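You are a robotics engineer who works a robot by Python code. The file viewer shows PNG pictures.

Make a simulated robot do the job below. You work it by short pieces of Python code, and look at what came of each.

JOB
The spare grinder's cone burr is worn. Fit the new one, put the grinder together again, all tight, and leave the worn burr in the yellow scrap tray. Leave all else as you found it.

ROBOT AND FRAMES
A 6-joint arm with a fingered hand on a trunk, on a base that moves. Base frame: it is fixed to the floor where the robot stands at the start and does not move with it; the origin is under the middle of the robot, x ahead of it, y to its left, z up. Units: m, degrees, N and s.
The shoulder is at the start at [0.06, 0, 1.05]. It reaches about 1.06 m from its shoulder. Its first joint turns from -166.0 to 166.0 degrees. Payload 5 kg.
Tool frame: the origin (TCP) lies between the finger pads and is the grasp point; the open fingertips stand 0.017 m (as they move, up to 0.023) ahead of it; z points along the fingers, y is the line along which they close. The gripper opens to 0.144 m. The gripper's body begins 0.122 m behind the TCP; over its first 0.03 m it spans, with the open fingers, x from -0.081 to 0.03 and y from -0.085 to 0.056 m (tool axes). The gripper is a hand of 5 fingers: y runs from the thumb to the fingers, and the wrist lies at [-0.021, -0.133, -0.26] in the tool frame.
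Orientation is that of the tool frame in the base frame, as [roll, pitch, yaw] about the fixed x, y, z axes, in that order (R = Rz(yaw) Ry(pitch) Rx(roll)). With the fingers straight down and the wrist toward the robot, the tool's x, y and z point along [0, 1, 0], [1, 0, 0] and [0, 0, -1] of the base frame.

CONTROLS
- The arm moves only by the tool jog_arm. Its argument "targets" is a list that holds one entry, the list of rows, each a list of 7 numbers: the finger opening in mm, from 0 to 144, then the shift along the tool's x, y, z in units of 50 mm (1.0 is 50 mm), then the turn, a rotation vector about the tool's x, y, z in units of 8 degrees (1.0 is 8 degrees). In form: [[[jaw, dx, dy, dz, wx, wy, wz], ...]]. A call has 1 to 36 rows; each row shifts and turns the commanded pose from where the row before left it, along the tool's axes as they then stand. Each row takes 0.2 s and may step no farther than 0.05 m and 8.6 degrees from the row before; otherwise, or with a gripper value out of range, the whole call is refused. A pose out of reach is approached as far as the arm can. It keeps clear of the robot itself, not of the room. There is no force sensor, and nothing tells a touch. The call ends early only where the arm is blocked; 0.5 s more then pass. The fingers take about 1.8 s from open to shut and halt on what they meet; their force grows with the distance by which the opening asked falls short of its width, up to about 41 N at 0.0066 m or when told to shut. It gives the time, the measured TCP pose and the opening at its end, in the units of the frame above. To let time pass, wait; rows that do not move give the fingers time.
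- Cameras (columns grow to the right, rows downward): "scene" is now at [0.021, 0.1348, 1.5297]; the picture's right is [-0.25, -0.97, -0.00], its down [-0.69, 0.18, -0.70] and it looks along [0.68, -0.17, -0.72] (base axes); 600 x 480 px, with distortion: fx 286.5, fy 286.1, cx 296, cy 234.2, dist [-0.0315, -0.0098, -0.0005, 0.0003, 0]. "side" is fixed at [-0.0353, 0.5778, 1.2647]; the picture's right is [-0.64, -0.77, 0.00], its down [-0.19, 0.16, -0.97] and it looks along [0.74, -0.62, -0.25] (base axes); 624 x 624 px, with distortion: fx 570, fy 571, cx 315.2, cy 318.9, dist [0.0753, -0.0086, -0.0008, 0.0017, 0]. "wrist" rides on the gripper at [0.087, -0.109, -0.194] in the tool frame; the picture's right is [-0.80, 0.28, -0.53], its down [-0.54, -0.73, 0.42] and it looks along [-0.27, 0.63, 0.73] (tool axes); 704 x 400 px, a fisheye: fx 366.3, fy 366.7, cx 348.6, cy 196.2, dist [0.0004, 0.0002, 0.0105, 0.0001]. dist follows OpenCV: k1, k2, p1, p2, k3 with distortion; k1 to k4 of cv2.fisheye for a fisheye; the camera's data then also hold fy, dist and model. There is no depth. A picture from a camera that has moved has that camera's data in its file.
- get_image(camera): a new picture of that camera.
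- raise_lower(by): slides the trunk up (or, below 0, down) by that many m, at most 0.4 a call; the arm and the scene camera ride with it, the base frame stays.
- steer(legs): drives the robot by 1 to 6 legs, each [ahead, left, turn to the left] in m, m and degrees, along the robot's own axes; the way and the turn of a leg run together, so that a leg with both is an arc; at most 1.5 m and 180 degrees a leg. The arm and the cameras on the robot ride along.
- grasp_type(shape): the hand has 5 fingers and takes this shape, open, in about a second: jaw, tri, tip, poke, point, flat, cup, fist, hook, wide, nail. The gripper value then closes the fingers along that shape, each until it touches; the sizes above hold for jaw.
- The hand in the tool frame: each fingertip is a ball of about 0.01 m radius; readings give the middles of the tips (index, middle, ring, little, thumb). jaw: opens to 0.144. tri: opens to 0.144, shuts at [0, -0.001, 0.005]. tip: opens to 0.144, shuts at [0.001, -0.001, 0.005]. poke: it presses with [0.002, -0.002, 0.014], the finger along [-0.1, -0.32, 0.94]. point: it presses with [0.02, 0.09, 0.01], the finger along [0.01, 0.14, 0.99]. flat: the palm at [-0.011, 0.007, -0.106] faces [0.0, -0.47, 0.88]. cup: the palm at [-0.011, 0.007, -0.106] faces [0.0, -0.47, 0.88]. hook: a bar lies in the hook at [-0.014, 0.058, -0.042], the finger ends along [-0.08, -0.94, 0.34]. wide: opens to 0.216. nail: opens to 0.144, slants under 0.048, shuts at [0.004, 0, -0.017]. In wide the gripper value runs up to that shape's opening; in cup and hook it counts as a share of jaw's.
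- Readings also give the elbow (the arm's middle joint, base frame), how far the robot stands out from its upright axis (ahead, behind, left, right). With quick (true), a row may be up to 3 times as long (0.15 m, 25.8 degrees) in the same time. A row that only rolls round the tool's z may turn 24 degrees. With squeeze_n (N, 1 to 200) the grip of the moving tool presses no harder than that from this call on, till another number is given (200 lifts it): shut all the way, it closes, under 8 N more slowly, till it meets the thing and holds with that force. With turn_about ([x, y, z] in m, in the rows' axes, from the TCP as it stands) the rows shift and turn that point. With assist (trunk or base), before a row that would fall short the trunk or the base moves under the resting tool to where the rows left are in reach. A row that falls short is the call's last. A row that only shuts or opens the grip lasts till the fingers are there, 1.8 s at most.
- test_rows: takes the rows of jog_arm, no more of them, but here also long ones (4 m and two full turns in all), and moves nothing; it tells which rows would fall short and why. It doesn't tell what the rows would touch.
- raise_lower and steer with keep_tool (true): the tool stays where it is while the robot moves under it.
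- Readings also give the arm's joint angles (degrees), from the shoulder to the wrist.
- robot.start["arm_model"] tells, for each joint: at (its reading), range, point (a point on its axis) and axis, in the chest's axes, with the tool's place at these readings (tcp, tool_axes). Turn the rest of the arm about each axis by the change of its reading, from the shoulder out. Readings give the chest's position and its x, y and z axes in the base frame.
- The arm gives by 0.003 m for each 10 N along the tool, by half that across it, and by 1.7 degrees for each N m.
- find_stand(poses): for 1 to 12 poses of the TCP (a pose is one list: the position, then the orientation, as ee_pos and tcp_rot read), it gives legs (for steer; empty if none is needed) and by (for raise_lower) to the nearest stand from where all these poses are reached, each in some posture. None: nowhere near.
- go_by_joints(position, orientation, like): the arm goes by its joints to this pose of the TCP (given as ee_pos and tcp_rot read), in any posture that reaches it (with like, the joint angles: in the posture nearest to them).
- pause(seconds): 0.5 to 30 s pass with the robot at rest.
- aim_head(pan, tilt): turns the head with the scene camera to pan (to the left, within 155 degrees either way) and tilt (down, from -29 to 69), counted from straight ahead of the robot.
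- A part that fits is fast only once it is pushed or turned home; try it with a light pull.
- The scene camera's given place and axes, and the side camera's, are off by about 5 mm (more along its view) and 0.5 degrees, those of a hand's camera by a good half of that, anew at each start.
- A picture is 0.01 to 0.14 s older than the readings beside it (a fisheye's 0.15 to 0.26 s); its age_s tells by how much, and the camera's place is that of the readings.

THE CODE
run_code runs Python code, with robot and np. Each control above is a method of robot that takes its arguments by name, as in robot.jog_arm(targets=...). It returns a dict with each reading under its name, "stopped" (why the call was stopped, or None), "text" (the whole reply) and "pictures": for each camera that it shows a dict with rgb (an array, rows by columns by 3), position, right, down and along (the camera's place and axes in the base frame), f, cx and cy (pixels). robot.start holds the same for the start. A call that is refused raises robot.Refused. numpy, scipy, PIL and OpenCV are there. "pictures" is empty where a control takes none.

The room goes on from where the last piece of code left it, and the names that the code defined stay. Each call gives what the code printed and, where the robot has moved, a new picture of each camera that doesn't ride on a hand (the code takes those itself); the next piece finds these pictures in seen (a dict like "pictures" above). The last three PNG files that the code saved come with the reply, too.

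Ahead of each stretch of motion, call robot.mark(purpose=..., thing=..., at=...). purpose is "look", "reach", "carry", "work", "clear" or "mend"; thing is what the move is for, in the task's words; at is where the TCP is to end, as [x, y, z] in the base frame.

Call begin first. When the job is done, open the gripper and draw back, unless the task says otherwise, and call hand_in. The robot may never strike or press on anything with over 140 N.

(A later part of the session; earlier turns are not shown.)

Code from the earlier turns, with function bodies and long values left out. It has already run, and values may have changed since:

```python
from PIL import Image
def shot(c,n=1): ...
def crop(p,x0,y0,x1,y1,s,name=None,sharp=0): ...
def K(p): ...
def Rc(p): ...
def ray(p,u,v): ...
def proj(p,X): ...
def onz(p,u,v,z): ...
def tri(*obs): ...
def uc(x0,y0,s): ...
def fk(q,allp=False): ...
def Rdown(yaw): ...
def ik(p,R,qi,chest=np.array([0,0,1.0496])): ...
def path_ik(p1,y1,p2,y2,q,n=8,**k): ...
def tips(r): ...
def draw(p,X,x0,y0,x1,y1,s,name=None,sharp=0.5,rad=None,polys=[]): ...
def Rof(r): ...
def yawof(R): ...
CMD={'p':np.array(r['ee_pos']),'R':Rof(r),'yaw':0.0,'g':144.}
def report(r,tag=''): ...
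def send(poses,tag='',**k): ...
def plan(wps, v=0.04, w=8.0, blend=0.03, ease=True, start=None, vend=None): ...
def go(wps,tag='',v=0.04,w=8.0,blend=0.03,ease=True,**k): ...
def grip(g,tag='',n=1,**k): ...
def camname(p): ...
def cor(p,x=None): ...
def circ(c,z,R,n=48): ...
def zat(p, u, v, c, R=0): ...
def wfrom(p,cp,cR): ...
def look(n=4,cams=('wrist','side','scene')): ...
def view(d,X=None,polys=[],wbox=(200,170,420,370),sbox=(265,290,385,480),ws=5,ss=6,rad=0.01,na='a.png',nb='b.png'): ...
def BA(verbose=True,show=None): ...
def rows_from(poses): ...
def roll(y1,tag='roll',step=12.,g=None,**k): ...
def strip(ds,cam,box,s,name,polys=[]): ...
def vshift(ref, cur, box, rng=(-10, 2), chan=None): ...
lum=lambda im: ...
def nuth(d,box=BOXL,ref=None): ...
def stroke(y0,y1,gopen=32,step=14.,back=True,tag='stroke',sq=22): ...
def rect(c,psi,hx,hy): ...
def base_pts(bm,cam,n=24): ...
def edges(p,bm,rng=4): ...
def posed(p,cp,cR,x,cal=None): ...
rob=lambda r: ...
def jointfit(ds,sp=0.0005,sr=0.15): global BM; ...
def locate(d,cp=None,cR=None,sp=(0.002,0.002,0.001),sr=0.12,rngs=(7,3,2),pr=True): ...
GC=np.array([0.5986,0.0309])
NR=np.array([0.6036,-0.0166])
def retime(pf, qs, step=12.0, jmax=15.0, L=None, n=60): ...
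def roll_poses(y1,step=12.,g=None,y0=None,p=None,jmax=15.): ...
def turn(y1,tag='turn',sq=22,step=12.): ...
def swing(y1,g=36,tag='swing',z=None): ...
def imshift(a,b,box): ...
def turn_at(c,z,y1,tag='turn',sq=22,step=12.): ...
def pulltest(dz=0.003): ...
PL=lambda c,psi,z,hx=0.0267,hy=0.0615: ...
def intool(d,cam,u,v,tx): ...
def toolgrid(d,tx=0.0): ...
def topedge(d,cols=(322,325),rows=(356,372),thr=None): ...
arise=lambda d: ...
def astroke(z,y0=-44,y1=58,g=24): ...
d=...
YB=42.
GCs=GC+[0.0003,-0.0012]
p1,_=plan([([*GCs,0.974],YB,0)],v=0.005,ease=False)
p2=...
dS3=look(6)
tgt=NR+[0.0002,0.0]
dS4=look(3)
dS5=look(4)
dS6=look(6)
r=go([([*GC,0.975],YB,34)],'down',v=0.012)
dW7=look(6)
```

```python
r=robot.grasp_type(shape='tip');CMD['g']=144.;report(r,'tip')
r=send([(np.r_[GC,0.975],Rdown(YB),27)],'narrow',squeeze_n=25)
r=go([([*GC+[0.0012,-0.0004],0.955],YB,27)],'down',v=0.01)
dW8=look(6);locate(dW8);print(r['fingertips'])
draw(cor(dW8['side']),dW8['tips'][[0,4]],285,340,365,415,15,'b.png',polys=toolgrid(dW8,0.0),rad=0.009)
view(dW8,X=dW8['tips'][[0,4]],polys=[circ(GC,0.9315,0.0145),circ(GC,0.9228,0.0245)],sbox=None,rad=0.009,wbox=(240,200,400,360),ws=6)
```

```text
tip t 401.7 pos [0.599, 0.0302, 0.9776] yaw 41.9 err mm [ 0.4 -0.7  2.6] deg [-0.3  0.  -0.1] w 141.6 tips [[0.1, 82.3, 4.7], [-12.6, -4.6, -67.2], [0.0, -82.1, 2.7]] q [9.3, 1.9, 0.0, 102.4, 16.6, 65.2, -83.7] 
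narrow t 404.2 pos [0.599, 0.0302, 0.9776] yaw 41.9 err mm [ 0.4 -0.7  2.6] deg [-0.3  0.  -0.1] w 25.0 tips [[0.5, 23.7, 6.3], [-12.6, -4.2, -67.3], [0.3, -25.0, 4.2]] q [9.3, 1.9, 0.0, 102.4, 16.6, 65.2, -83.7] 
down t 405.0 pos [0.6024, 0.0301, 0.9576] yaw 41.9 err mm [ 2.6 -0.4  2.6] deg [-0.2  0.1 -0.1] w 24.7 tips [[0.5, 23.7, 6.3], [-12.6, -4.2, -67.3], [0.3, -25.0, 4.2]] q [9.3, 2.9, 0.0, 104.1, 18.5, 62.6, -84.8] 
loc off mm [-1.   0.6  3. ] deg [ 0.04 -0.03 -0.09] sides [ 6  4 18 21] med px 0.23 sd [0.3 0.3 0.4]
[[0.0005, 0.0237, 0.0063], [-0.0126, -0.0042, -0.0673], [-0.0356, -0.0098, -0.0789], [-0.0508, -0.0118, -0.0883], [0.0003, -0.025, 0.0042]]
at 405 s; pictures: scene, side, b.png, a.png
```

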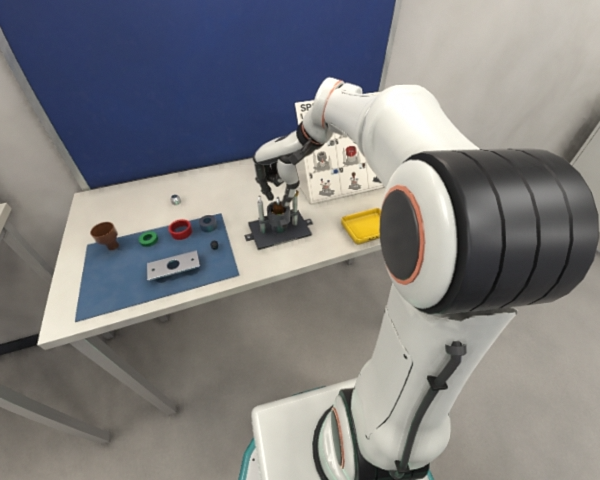

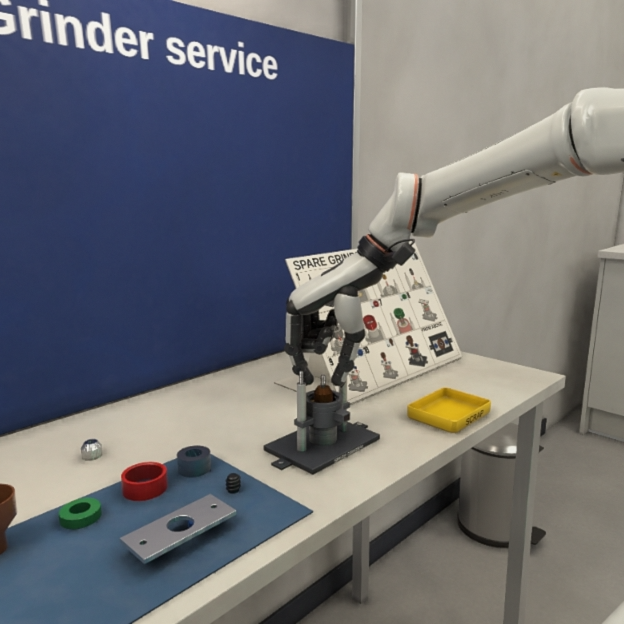

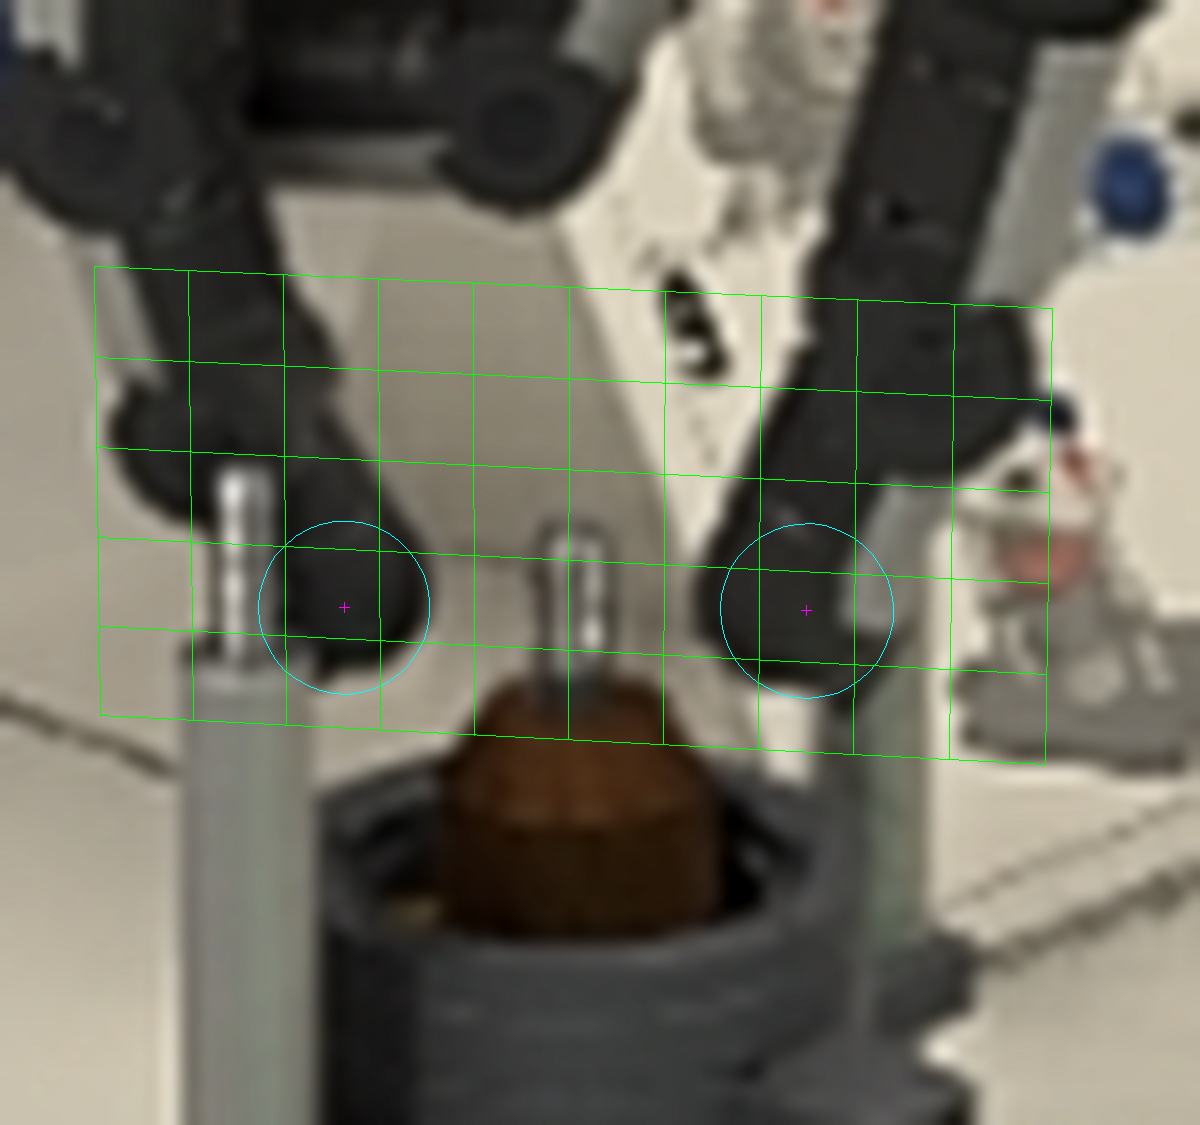

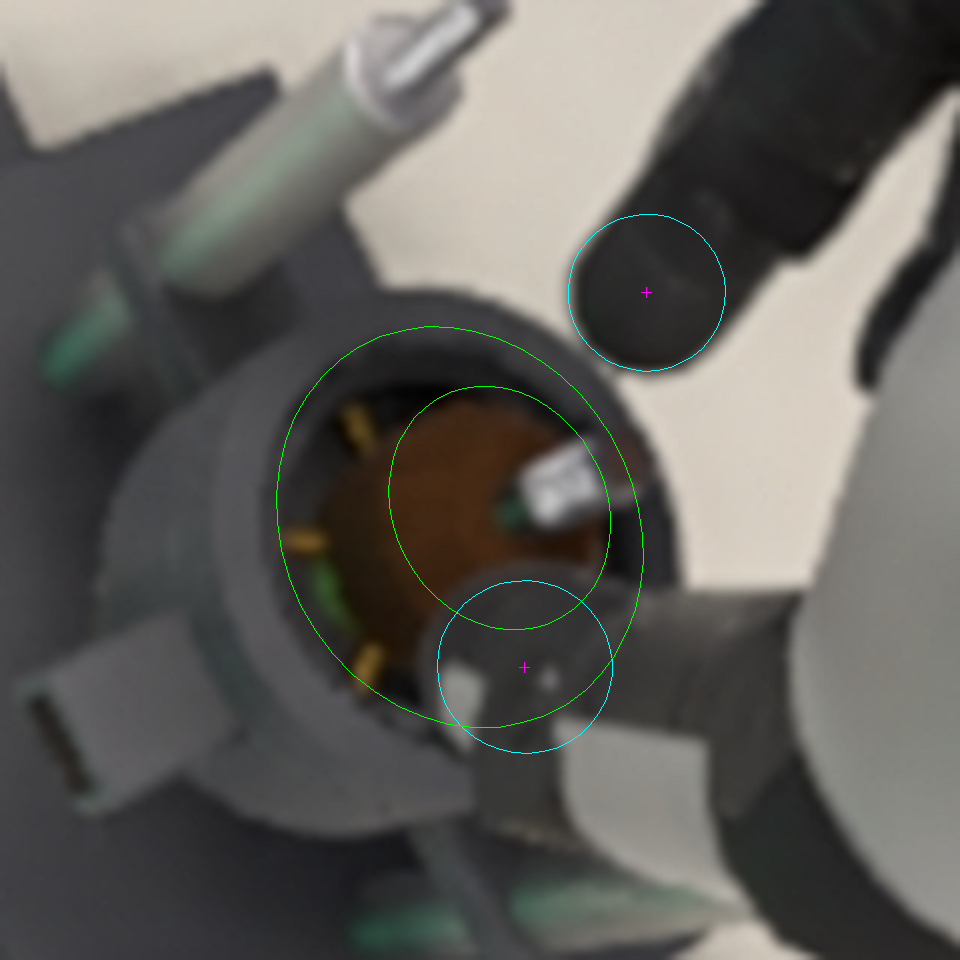

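```python
import inspect
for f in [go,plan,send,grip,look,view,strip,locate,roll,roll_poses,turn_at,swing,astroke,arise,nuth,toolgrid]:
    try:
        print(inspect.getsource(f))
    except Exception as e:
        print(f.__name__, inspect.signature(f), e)
print(CMD)
d=look('W20')
print(d['tips'], d['cmd'])
view(d,np.r_[GC,0.935])
```

```text
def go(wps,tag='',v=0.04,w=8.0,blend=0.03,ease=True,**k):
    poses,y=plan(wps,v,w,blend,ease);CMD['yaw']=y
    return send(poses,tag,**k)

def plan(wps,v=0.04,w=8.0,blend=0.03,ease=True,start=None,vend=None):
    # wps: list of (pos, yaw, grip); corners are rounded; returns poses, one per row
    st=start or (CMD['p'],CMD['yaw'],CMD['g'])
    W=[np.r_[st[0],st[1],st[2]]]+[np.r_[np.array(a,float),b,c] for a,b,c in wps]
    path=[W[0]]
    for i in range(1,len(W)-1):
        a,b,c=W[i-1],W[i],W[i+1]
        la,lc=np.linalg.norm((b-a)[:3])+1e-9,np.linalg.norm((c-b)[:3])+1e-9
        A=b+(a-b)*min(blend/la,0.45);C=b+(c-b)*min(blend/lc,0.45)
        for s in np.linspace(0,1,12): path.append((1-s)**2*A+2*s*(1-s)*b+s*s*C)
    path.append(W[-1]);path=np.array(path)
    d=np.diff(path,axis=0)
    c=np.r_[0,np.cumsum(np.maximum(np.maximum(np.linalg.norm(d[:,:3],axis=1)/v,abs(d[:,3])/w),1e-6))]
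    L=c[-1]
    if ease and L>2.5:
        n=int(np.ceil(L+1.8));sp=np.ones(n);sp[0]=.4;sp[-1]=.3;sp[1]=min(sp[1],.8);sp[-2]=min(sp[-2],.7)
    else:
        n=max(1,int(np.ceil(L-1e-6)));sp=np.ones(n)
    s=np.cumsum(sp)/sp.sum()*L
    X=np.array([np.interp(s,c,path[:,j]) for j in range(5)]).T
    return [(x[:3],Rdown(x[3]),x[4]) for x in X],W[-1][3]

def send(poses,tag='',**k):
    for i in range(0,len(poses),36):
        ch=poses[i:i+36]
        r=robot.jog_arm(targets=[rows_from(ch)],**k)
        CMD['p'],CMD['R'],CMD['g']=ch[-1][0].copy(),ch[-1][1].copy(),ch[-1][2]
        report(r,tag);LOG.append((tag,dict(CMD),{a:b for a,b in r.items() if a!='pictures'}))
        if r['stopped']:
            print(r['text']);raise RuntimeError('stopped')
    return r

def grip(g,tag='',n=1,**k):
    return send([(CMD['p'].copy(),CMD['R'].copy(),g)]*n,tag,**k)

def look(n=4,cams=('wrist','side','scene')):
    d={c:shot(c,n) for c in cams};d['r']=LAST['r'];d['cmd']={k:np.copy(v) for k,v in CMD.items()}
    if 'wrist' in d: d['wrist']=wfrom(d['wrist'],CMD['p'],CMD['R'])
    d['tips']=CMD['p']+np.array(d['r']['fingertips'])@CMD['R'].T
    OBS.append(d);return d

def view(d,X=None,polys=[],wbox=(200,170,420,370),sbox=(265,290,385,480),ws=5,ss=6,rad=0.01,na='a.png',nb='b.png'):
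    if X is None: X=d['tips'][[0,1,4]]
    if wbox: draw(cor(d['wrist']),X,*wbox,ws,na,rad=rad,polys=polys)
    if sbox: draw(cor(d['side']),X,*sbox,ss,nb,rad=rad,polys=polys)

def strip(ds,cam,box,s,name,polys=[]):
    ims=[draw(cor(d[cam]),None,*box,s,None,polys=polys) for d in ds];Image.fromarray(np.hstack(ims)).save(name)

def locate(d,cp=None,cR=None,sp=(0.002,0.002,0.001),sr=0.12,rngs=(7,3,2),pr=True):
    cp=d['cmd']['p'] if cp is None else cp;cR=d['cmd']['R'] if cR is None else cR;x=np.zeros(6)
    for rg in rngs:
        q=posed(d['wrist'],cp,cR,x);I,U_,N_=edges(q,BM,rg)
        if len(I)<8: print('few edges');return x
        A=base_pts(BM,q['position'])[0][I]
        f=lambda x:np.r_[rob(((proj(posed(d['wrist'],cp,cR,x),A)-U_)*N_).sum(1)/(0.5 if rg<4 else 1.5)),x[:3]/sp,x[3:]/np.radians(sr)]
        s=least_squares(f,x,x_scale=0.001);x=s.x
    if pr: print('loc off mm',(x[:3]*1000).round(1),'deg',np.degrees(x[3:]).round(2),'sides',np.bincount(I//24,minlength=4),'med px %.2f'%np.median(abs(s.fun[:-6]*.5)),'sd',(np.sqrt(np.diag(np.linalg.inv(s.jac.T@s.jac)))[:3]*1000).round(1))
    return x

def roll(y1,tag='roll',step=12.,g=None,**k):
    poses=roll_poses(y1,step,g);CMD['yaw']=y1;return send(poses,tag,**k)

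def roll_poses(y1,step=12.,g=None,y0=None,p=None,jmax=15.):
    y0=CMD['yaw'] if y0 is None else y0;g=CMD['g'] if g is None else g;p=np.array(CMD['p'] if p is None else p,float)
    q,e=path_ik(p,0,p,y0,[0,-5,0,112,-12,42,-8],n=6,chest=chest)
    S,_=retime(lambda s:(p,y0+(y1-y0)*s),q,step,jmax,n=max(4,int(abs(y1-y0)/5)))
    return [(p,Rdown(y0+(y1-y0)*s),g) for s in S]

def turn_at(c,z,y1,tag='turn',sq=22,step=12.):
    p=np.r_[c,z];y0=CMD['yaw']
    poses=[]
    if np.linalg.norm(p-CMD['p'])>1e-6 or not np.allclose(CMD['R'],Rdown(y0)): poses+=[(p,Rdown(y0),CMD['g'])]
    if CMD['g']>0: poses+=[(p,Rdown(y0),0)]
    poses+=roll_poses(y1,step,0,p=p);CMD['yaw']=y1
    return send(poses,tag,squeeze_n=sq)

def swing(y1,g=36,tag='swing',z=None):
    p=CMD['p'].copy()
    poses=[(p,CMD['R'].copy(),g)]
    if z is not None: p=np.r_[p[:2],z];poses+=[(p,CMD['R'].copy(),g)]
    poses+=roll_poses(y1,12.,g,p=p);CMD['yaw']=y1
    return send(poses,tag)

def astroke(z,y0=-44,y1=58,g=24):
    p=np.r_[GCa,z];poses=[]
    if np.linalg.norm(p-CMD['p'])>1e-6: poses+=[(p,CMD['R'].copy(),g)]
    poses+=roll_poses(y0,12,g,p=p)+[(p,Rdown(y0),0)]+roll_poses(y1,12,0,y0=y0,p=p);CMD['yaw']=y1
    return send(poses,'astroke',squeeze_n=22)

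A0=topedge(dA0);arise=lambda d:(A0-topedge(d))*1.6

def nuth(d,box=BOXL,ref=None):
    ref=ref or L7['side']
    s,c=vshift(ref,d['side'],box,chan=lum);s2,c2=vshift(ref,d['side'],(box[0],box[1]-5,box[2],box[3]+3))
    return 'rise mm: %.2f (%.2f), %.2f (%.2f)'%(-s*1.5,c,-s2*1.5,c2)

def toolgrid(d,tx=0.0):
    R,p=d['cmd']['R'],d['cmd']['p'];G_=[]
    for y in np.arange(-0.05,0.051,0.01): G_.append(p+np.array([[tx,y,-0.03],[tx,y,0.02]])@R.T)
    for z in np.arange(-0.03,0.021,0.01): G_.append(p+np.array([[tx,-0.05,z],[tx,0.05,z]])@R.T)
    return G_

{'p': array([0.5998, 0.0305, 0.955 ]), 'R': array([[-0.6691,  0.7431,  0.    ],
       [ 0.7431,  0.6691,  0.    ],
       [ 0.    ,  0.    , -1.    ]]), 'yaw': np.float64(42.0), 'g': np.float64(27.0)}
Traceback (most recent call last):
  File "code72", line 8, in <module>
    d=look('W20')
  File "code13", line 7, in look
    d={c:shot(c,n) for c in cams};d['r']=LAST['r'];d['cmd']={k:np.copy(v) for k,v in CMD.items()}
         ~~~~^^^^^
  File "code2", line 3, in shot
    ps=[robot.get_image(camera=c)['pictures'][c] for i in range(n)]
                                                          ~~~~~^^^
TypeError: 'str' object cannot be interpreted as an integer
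at 405 s; pictures: none, as the robot has not moved
```

```python
d=look()
print(d['tips'], d['cmd'])
view(d,d['tips'][[0,4]],polys=[circ(GC,0.9315,0.0145),circ(GC,0.9228,0.0245)])
Image.fromarray(d['scene']['rgb'].astype(np.uint8)).resize((1200,960)).save('c.png')
```

```text
[[ 0.6171  0.0467  0.9487]
 [ 0.6051  0.0183  1.0223]
 [ 0.6163 -0.0025  1.0339]
 [ 0.625  -0.0151  1.0433]
 [ 0.581   0.014   0.9508]] {'p': array([0.5998, 0.0305, 0.955 ]), 'R': array([[-0.6691,  0.7431,  0.    ],
       [ 0.7431,  0.6691,  0.    ],
       [ 0.    ,  0.    , -1.    ]]), 'yaw': array(42.), 'g': array(27.)}
at 405 s; pictures: a.png, b.png, c.png
```

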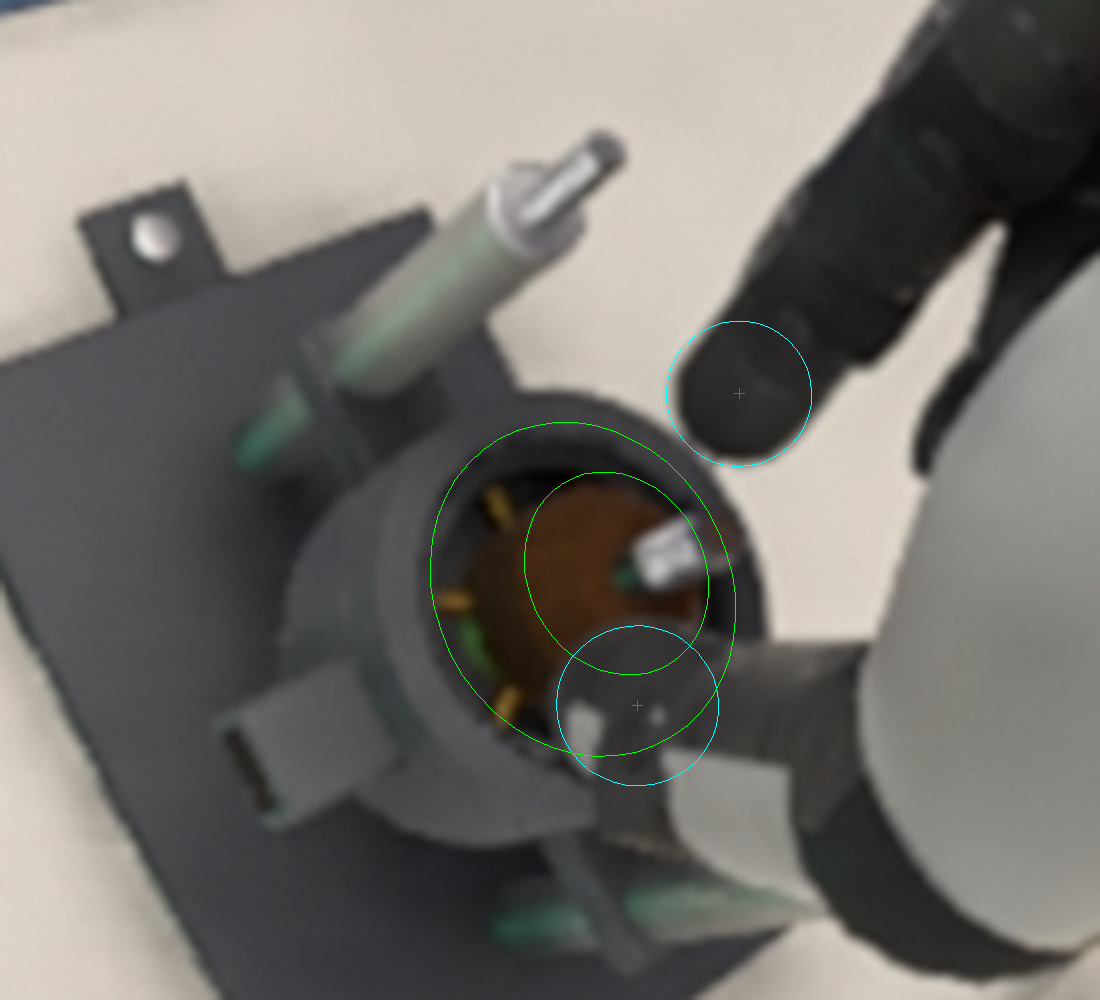

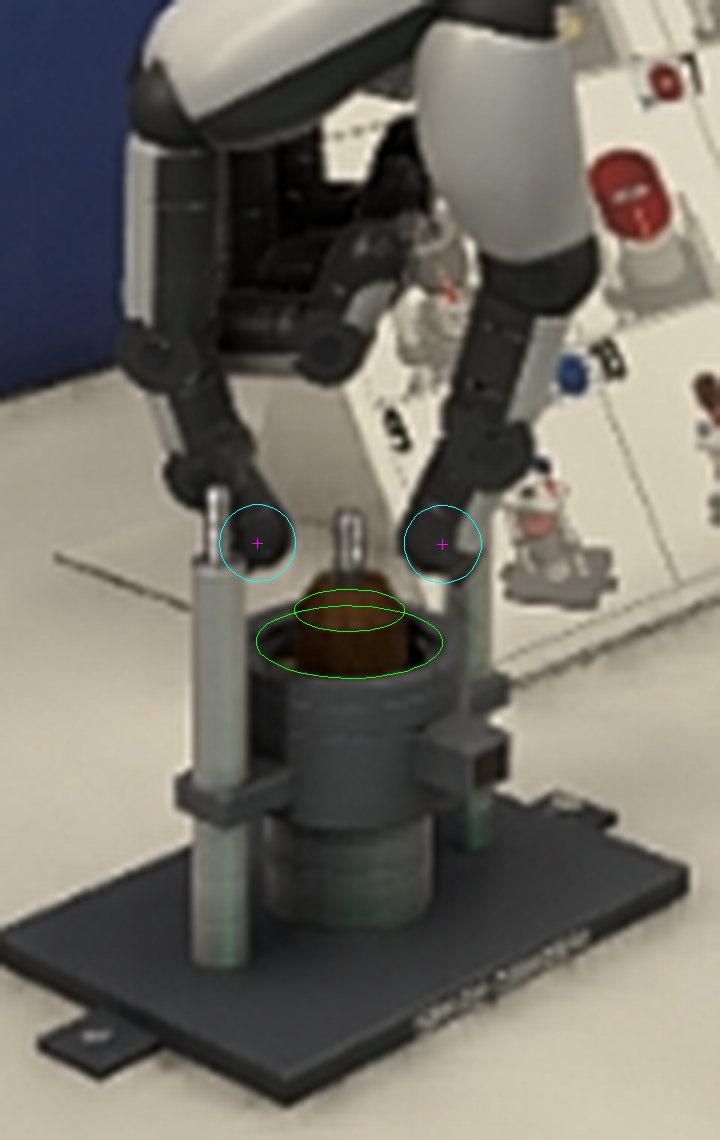

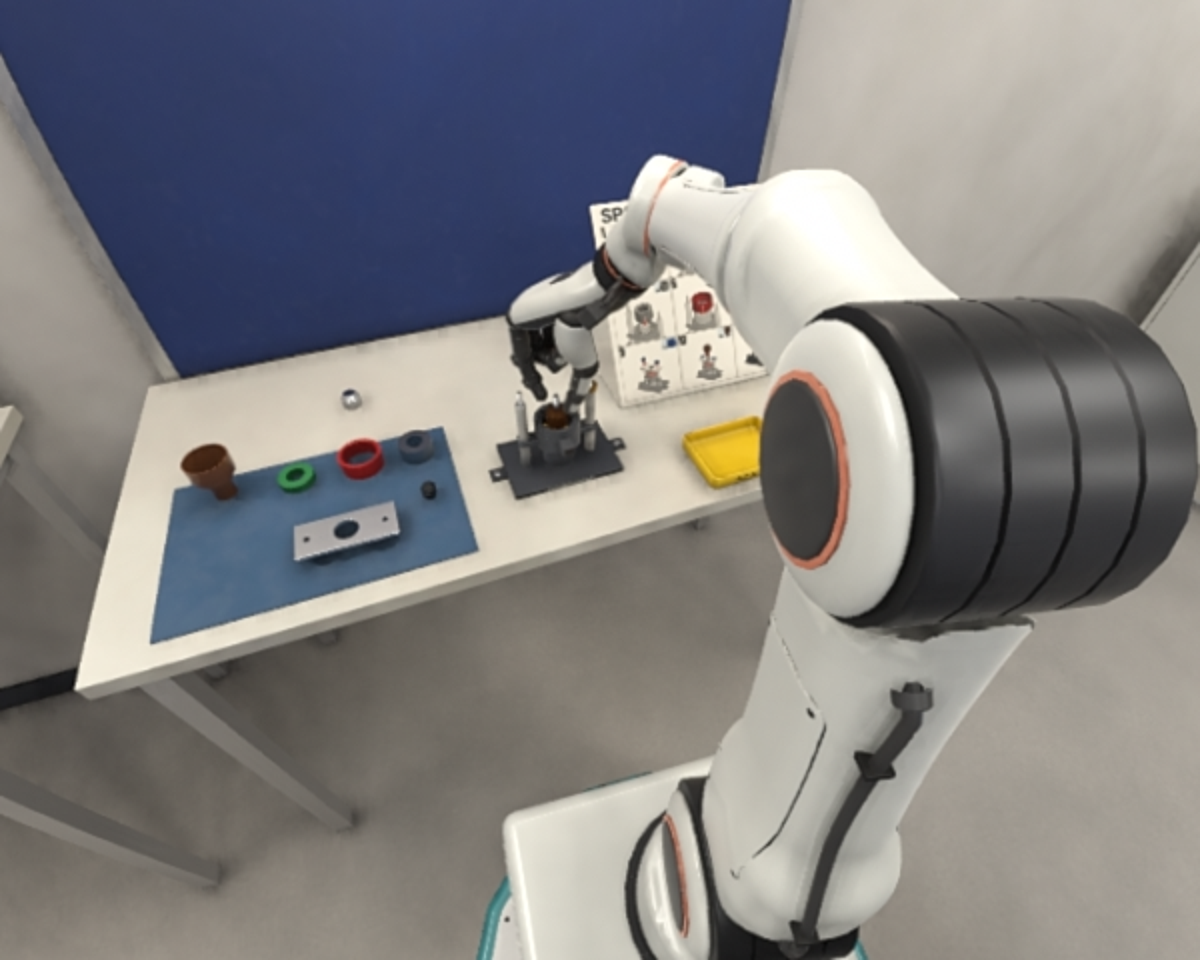

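```python
p=np.r_[GC+np.array([0.0006,-0.0008]),0.9365]
robot.mark(purpose='reach',thing='worn cone burr',at=p.tolist())
go([(p,42,27)],'down',v=0.005,squeeze_n=25)
dW21=look()
x=locate(dW21)
view(dW21,dW21['tips'][[0,4]],polys=[circ(GC,0.9315,0.0145),circ(GC,0.9228,0.0245)],sbox=(282,345,364,425),ss=12)
```

```text
down t 406.4 pos [0.601, 0.0316, 0.9414] yaw 41.9 err mm [1.8 1.5 4.9] deg [-0.  -0.1 -0.1] w 25.1 tips [[0.5, 23.7, 6.3], [-12.6, -4.2, -67.3], [0.3, -25.0, 4.2]] q [9.3, 3.3, 0.0, 106.1, 20.7, 60.2, -85.9] 
loc off mm [-0.1  2.   2.3] deg [ 0.04 -0.03 -0.08] sides [ 5  3 18 21] med px 0.22 sd [0.2 0.3 0.4]
at 406 s; pictures: scene, side, a.png, b.png
```

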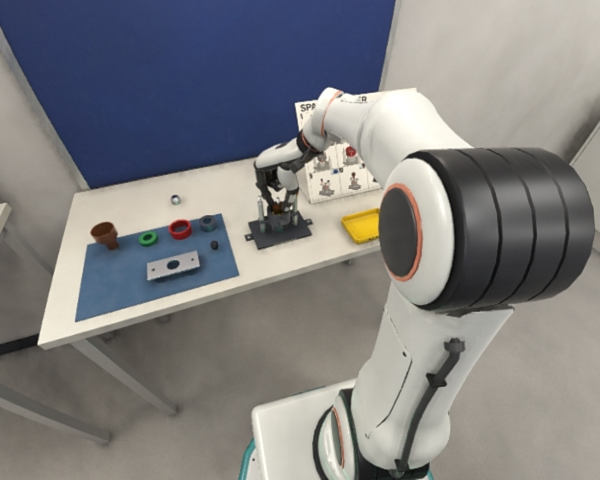

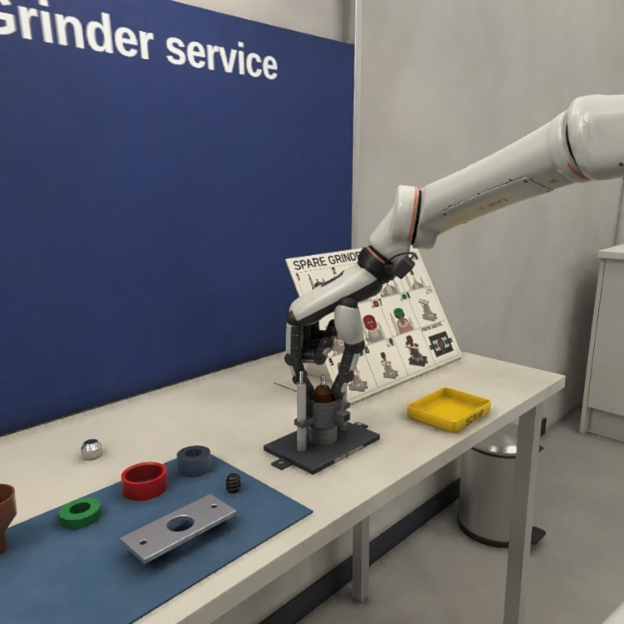

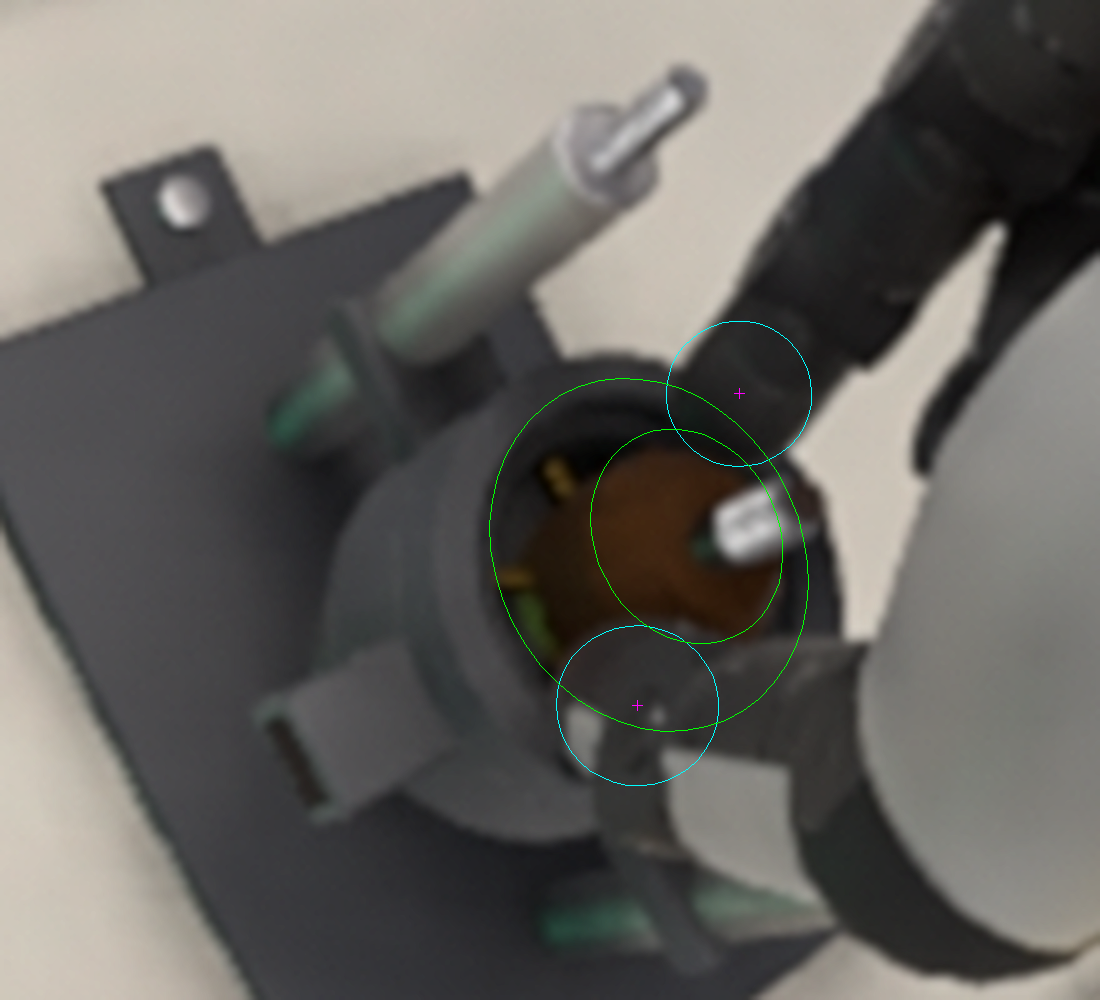

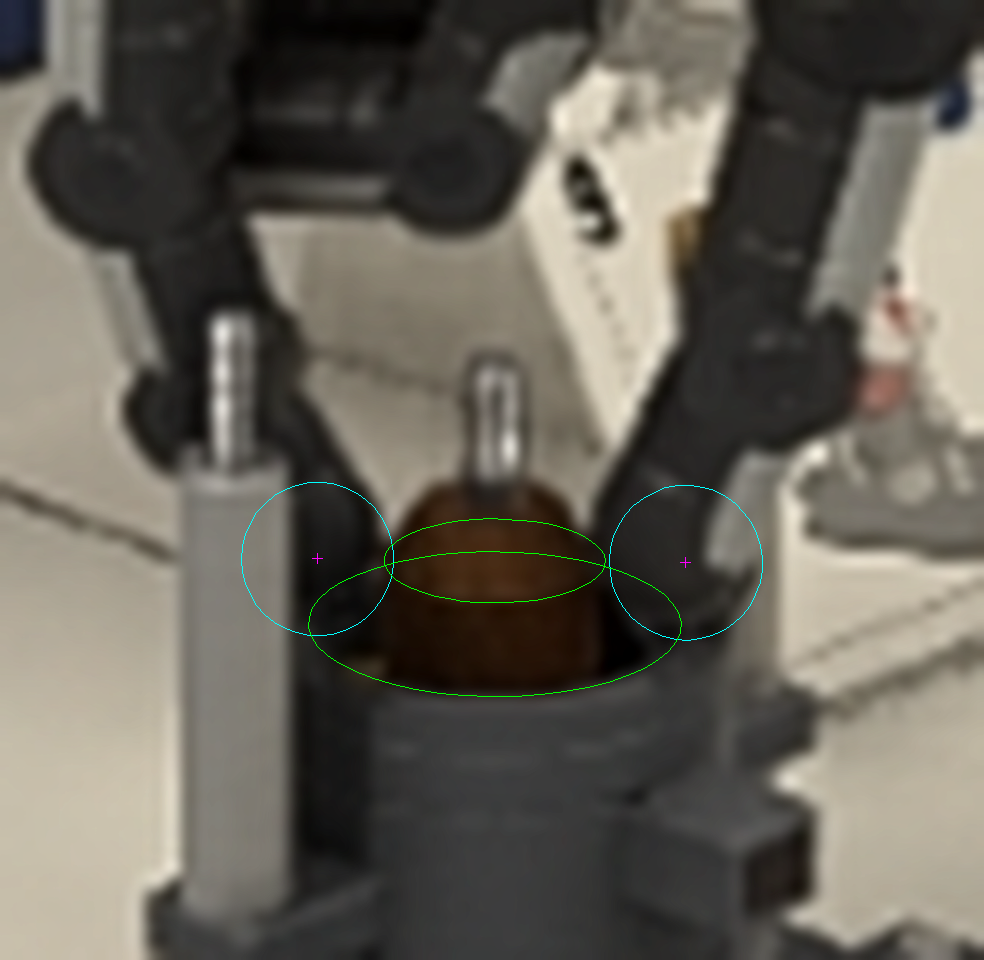

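```python
p=np.r_[GC+np.array([0.0002,-0.0014]),0.9345]
send([(p,Rdown(42),27)],'deeper',squeeze_n=25)
dW22=look(cams=('wrist','side'))
x=locate(dW22)
grip(0,'shut',squeeze_n=25)
dW23=look(cams=('wrist','side'))
x=locate(dW23)
strip([dW21,dW22,dW23],'side',(292,355,354,415),8,'b.png')
strip([dW21,dW22,dW23],'wrist',(290,220,390,340),5,'a.png')
```

```text
deeper t 407.0 pos [0.6006, 0.0314, 0.9412] yaw 42.0 err mm [1.8 1.9 6.7] deg [ 0.2 -0.4  0. ] w 26.5 tips [[0.5, 23.7, 6.3], [-12.6, -4.2, -67.3], [0.3, -25.0, 4.2]] q [9.5, 3.3, 0.0, 106.2, 21.0, 60.2, -86.4] 
loc off mm [0.4 2.9 3.9] deg [ 0.05 -0.04 -0.09] sides [ 6  2 17 21] med px 0.27 sd [0.2 0.3 0.4]
shut t 407.7 pos [0.6004, 0.0297, 0.9416] yaw 42.0 err mm [1.6 0.2 7.1] deg [ 0.1 -0.3  0. ] w 21.4 tips [[0.1, 20.5, 6.1], [-12.6, -4.2, -67.3], [-0.4, -22.7, 4.8]] q [9.5, 3.2, 0.0, 106.2, 20.9, 60.2, -86.3] 
loc off mm [0.6 3.1 4. ] deg [ 0.05 -0.05 -0.08] sides [ 5  3 18 21] med px 0.29 sd [0.3 0.3 0.6]
at 408 s; pictures: scene, side, b.png, a.png
```

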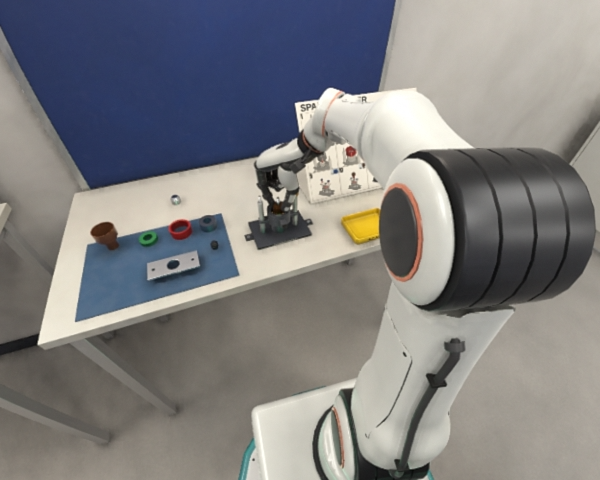

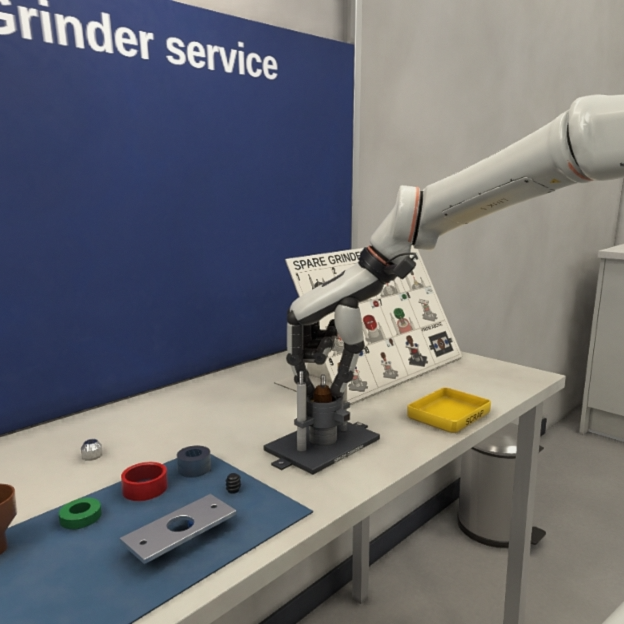

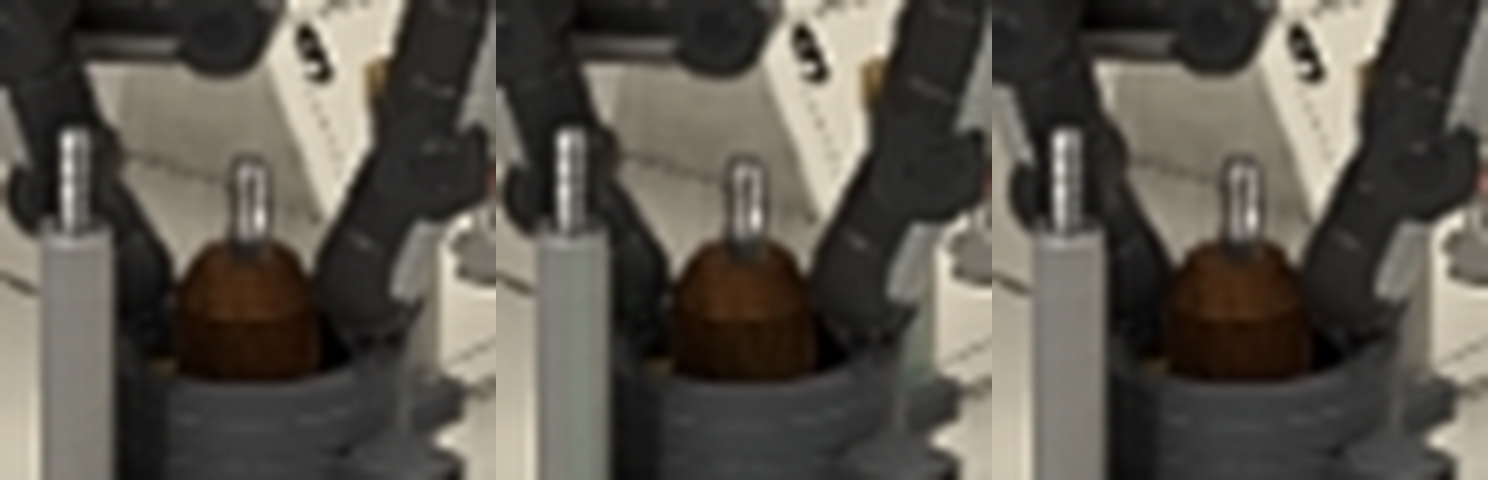

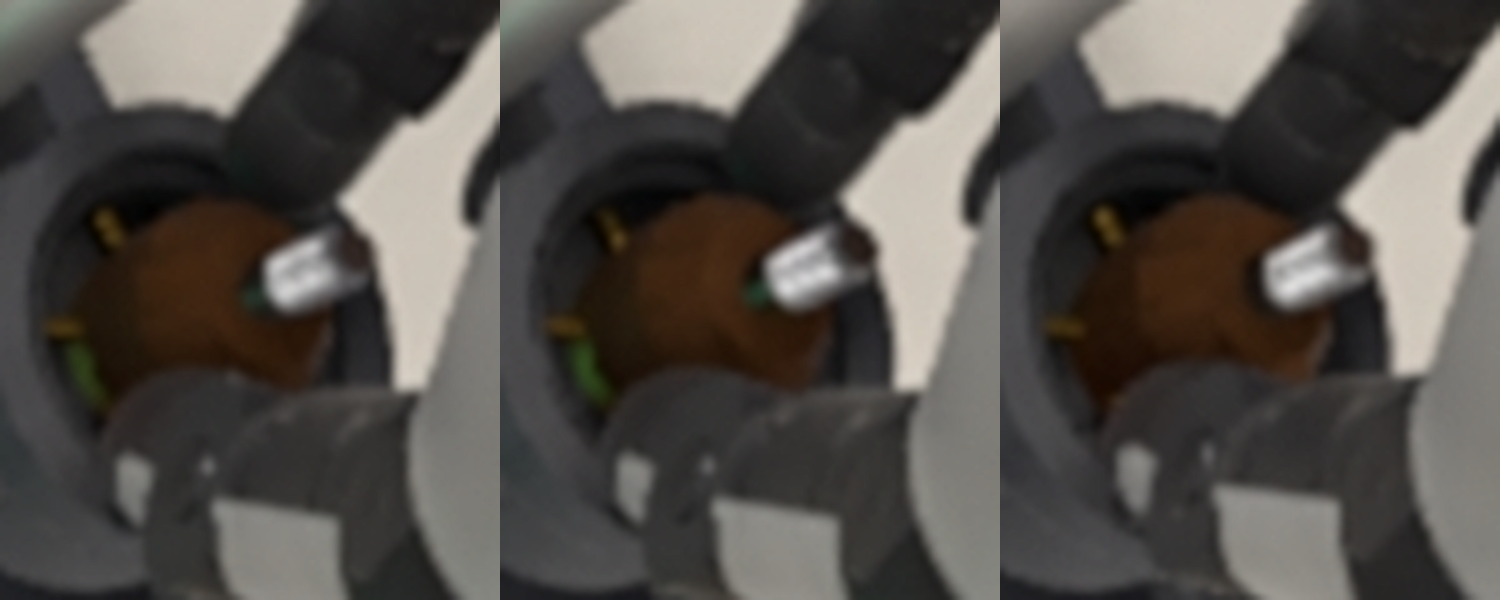

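```python
p=np.r_[GC+np.array([0.0004,0.0]),0.948]
robot.mark(purpose='carry',thing='worn cone burr',at=[0.5425,-0.2187,0.868])
go([(p,42,0)],'lift',v=0.003,squeeze_n=25)
dW24=look(cams=('wrist','side'))
x=locate(dW24)
strip([dW23,dW24],'side',(292,345,354,415),10,'b.png')
strip([dW23,dW24],'wrist',(290,220,390,340),6,'a.png')
```

```text
lift t 409.8 pos [0.6004, 0.032, 0.9518] yaw 41.9 err mm [1.4 1.1 3.8] deg [-0.3  0.  -0.1] w 17.4 tips [[1.4, 15.3, 4.8], [-12.0, -5.7, -71.7], [-0.1, -17.5, 3.2]] q [9.2, 2.9, 0.0, 105.1, 19.3, 61.5, -85.1] 
loc off mm [-0.5  1.   0.3] deg [ 0.04 -0.01 -0.07] sides [ 7  3 18 21] med px 0.16 sd [0.2 0.3 0.4]
at 410 s; pictures: scene, side, b.png, a.png
```

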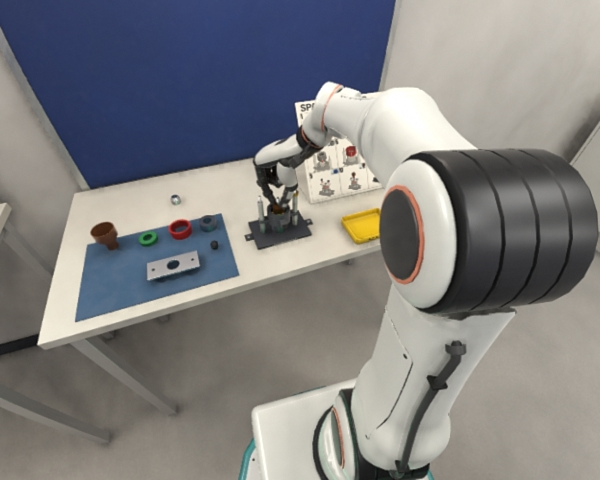

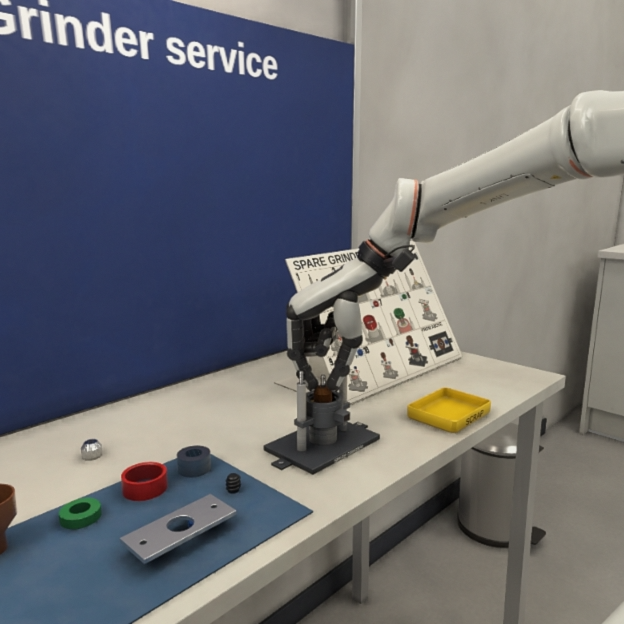

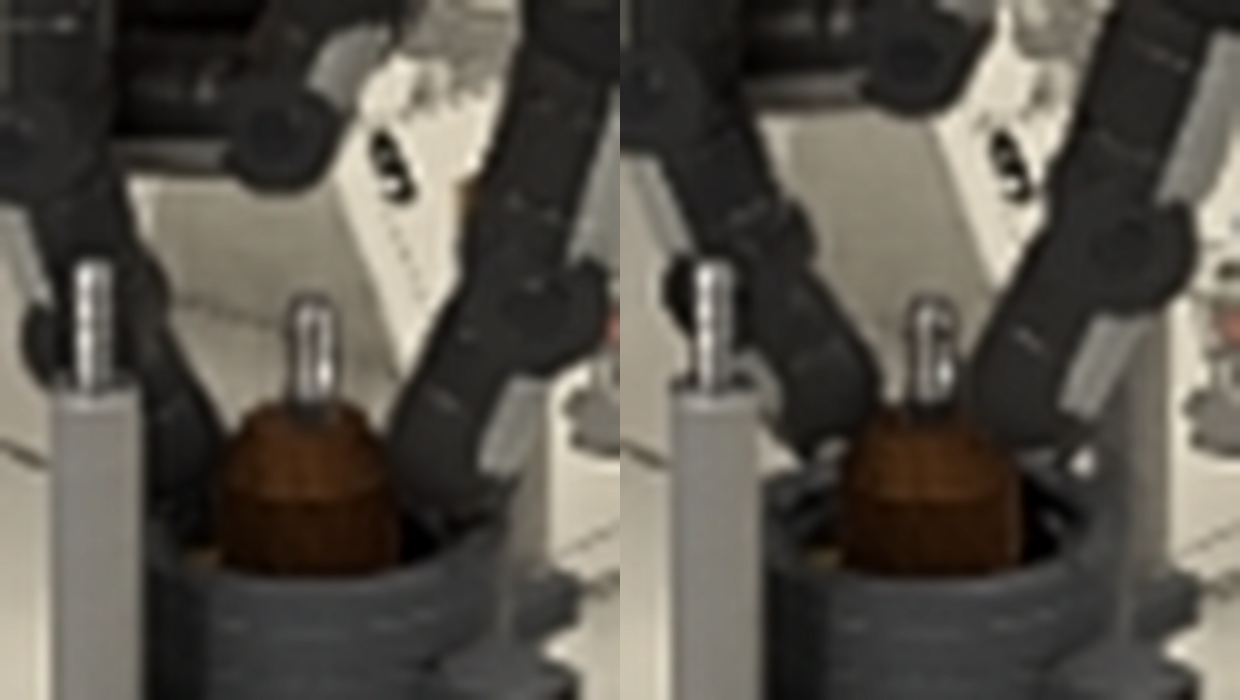

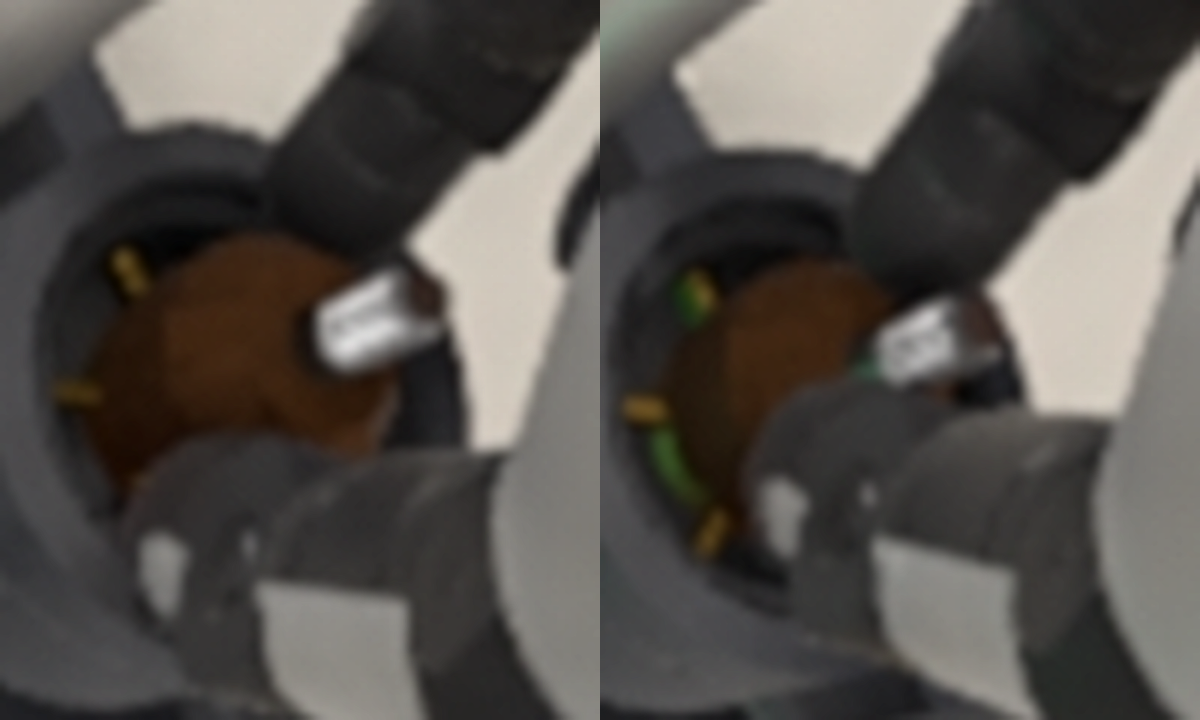

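```python
def gam(im,g=0.5,hi=160): return (np.clip(im/hi,0,1)**g*255).astype(np.uint8)
dW24=look(12,cams=('wrist','side'))
ims=[gam(crop(d['side'],297,368,349,410,14,None,0.8)) for d in (dW21,dW22,dW23,dW24)]
Image.fromarray(np.vstack([np.hstack(ims[:2]),np.hstack(ims[2:])])).save('b.png')
Image.fromarray(gam(crop(dW24['wrist'],280,190,420,350,7,None,0.8))).save('a.png')
print(dW24['r']['text'])
```

```text
time_s: 409.8
ee_pos: [0.6004, 0.032, 0.9518]
tcp_rot: [-179.8, 0.2, 131.9]
grip_width: 0.0174
shape: tip
fingertips: [[0.0014, 0.0153, 0.0048], [-0.012, -0.0057, -0.0717], [-0.0353, -0.009, -0.0829], [-0.0507, -0.0106, -0.092], [-0.0001, -0.0175, 0.0032]]
joint angles: [9.2, 2.9, 0.0, 105.1, 19.3, 61.5, -85.1]
elbow: [0.1177, -0.0085, 1.3003]
joints allow a turn about the tool's z of: [190.0, -70.0]
trunk travel left (down, up): [-0.359, 0.231]
robot x, y, heading: [0.0018, 0.0036, 0.0]
stands out: [0.683, 0.319, 0.319, 0.319]
chest position: [0.0026, 0.0002, 0.9496]
chest axes: [[1.0, 0.0003, -0.0007], [-0.0003, 1.0, -0.0003], [0.0007, 0.0003, 1.0]]
head pan, tilt: [-14.4, 45.6]
at 410 s; pictures: b.png, a.png
```

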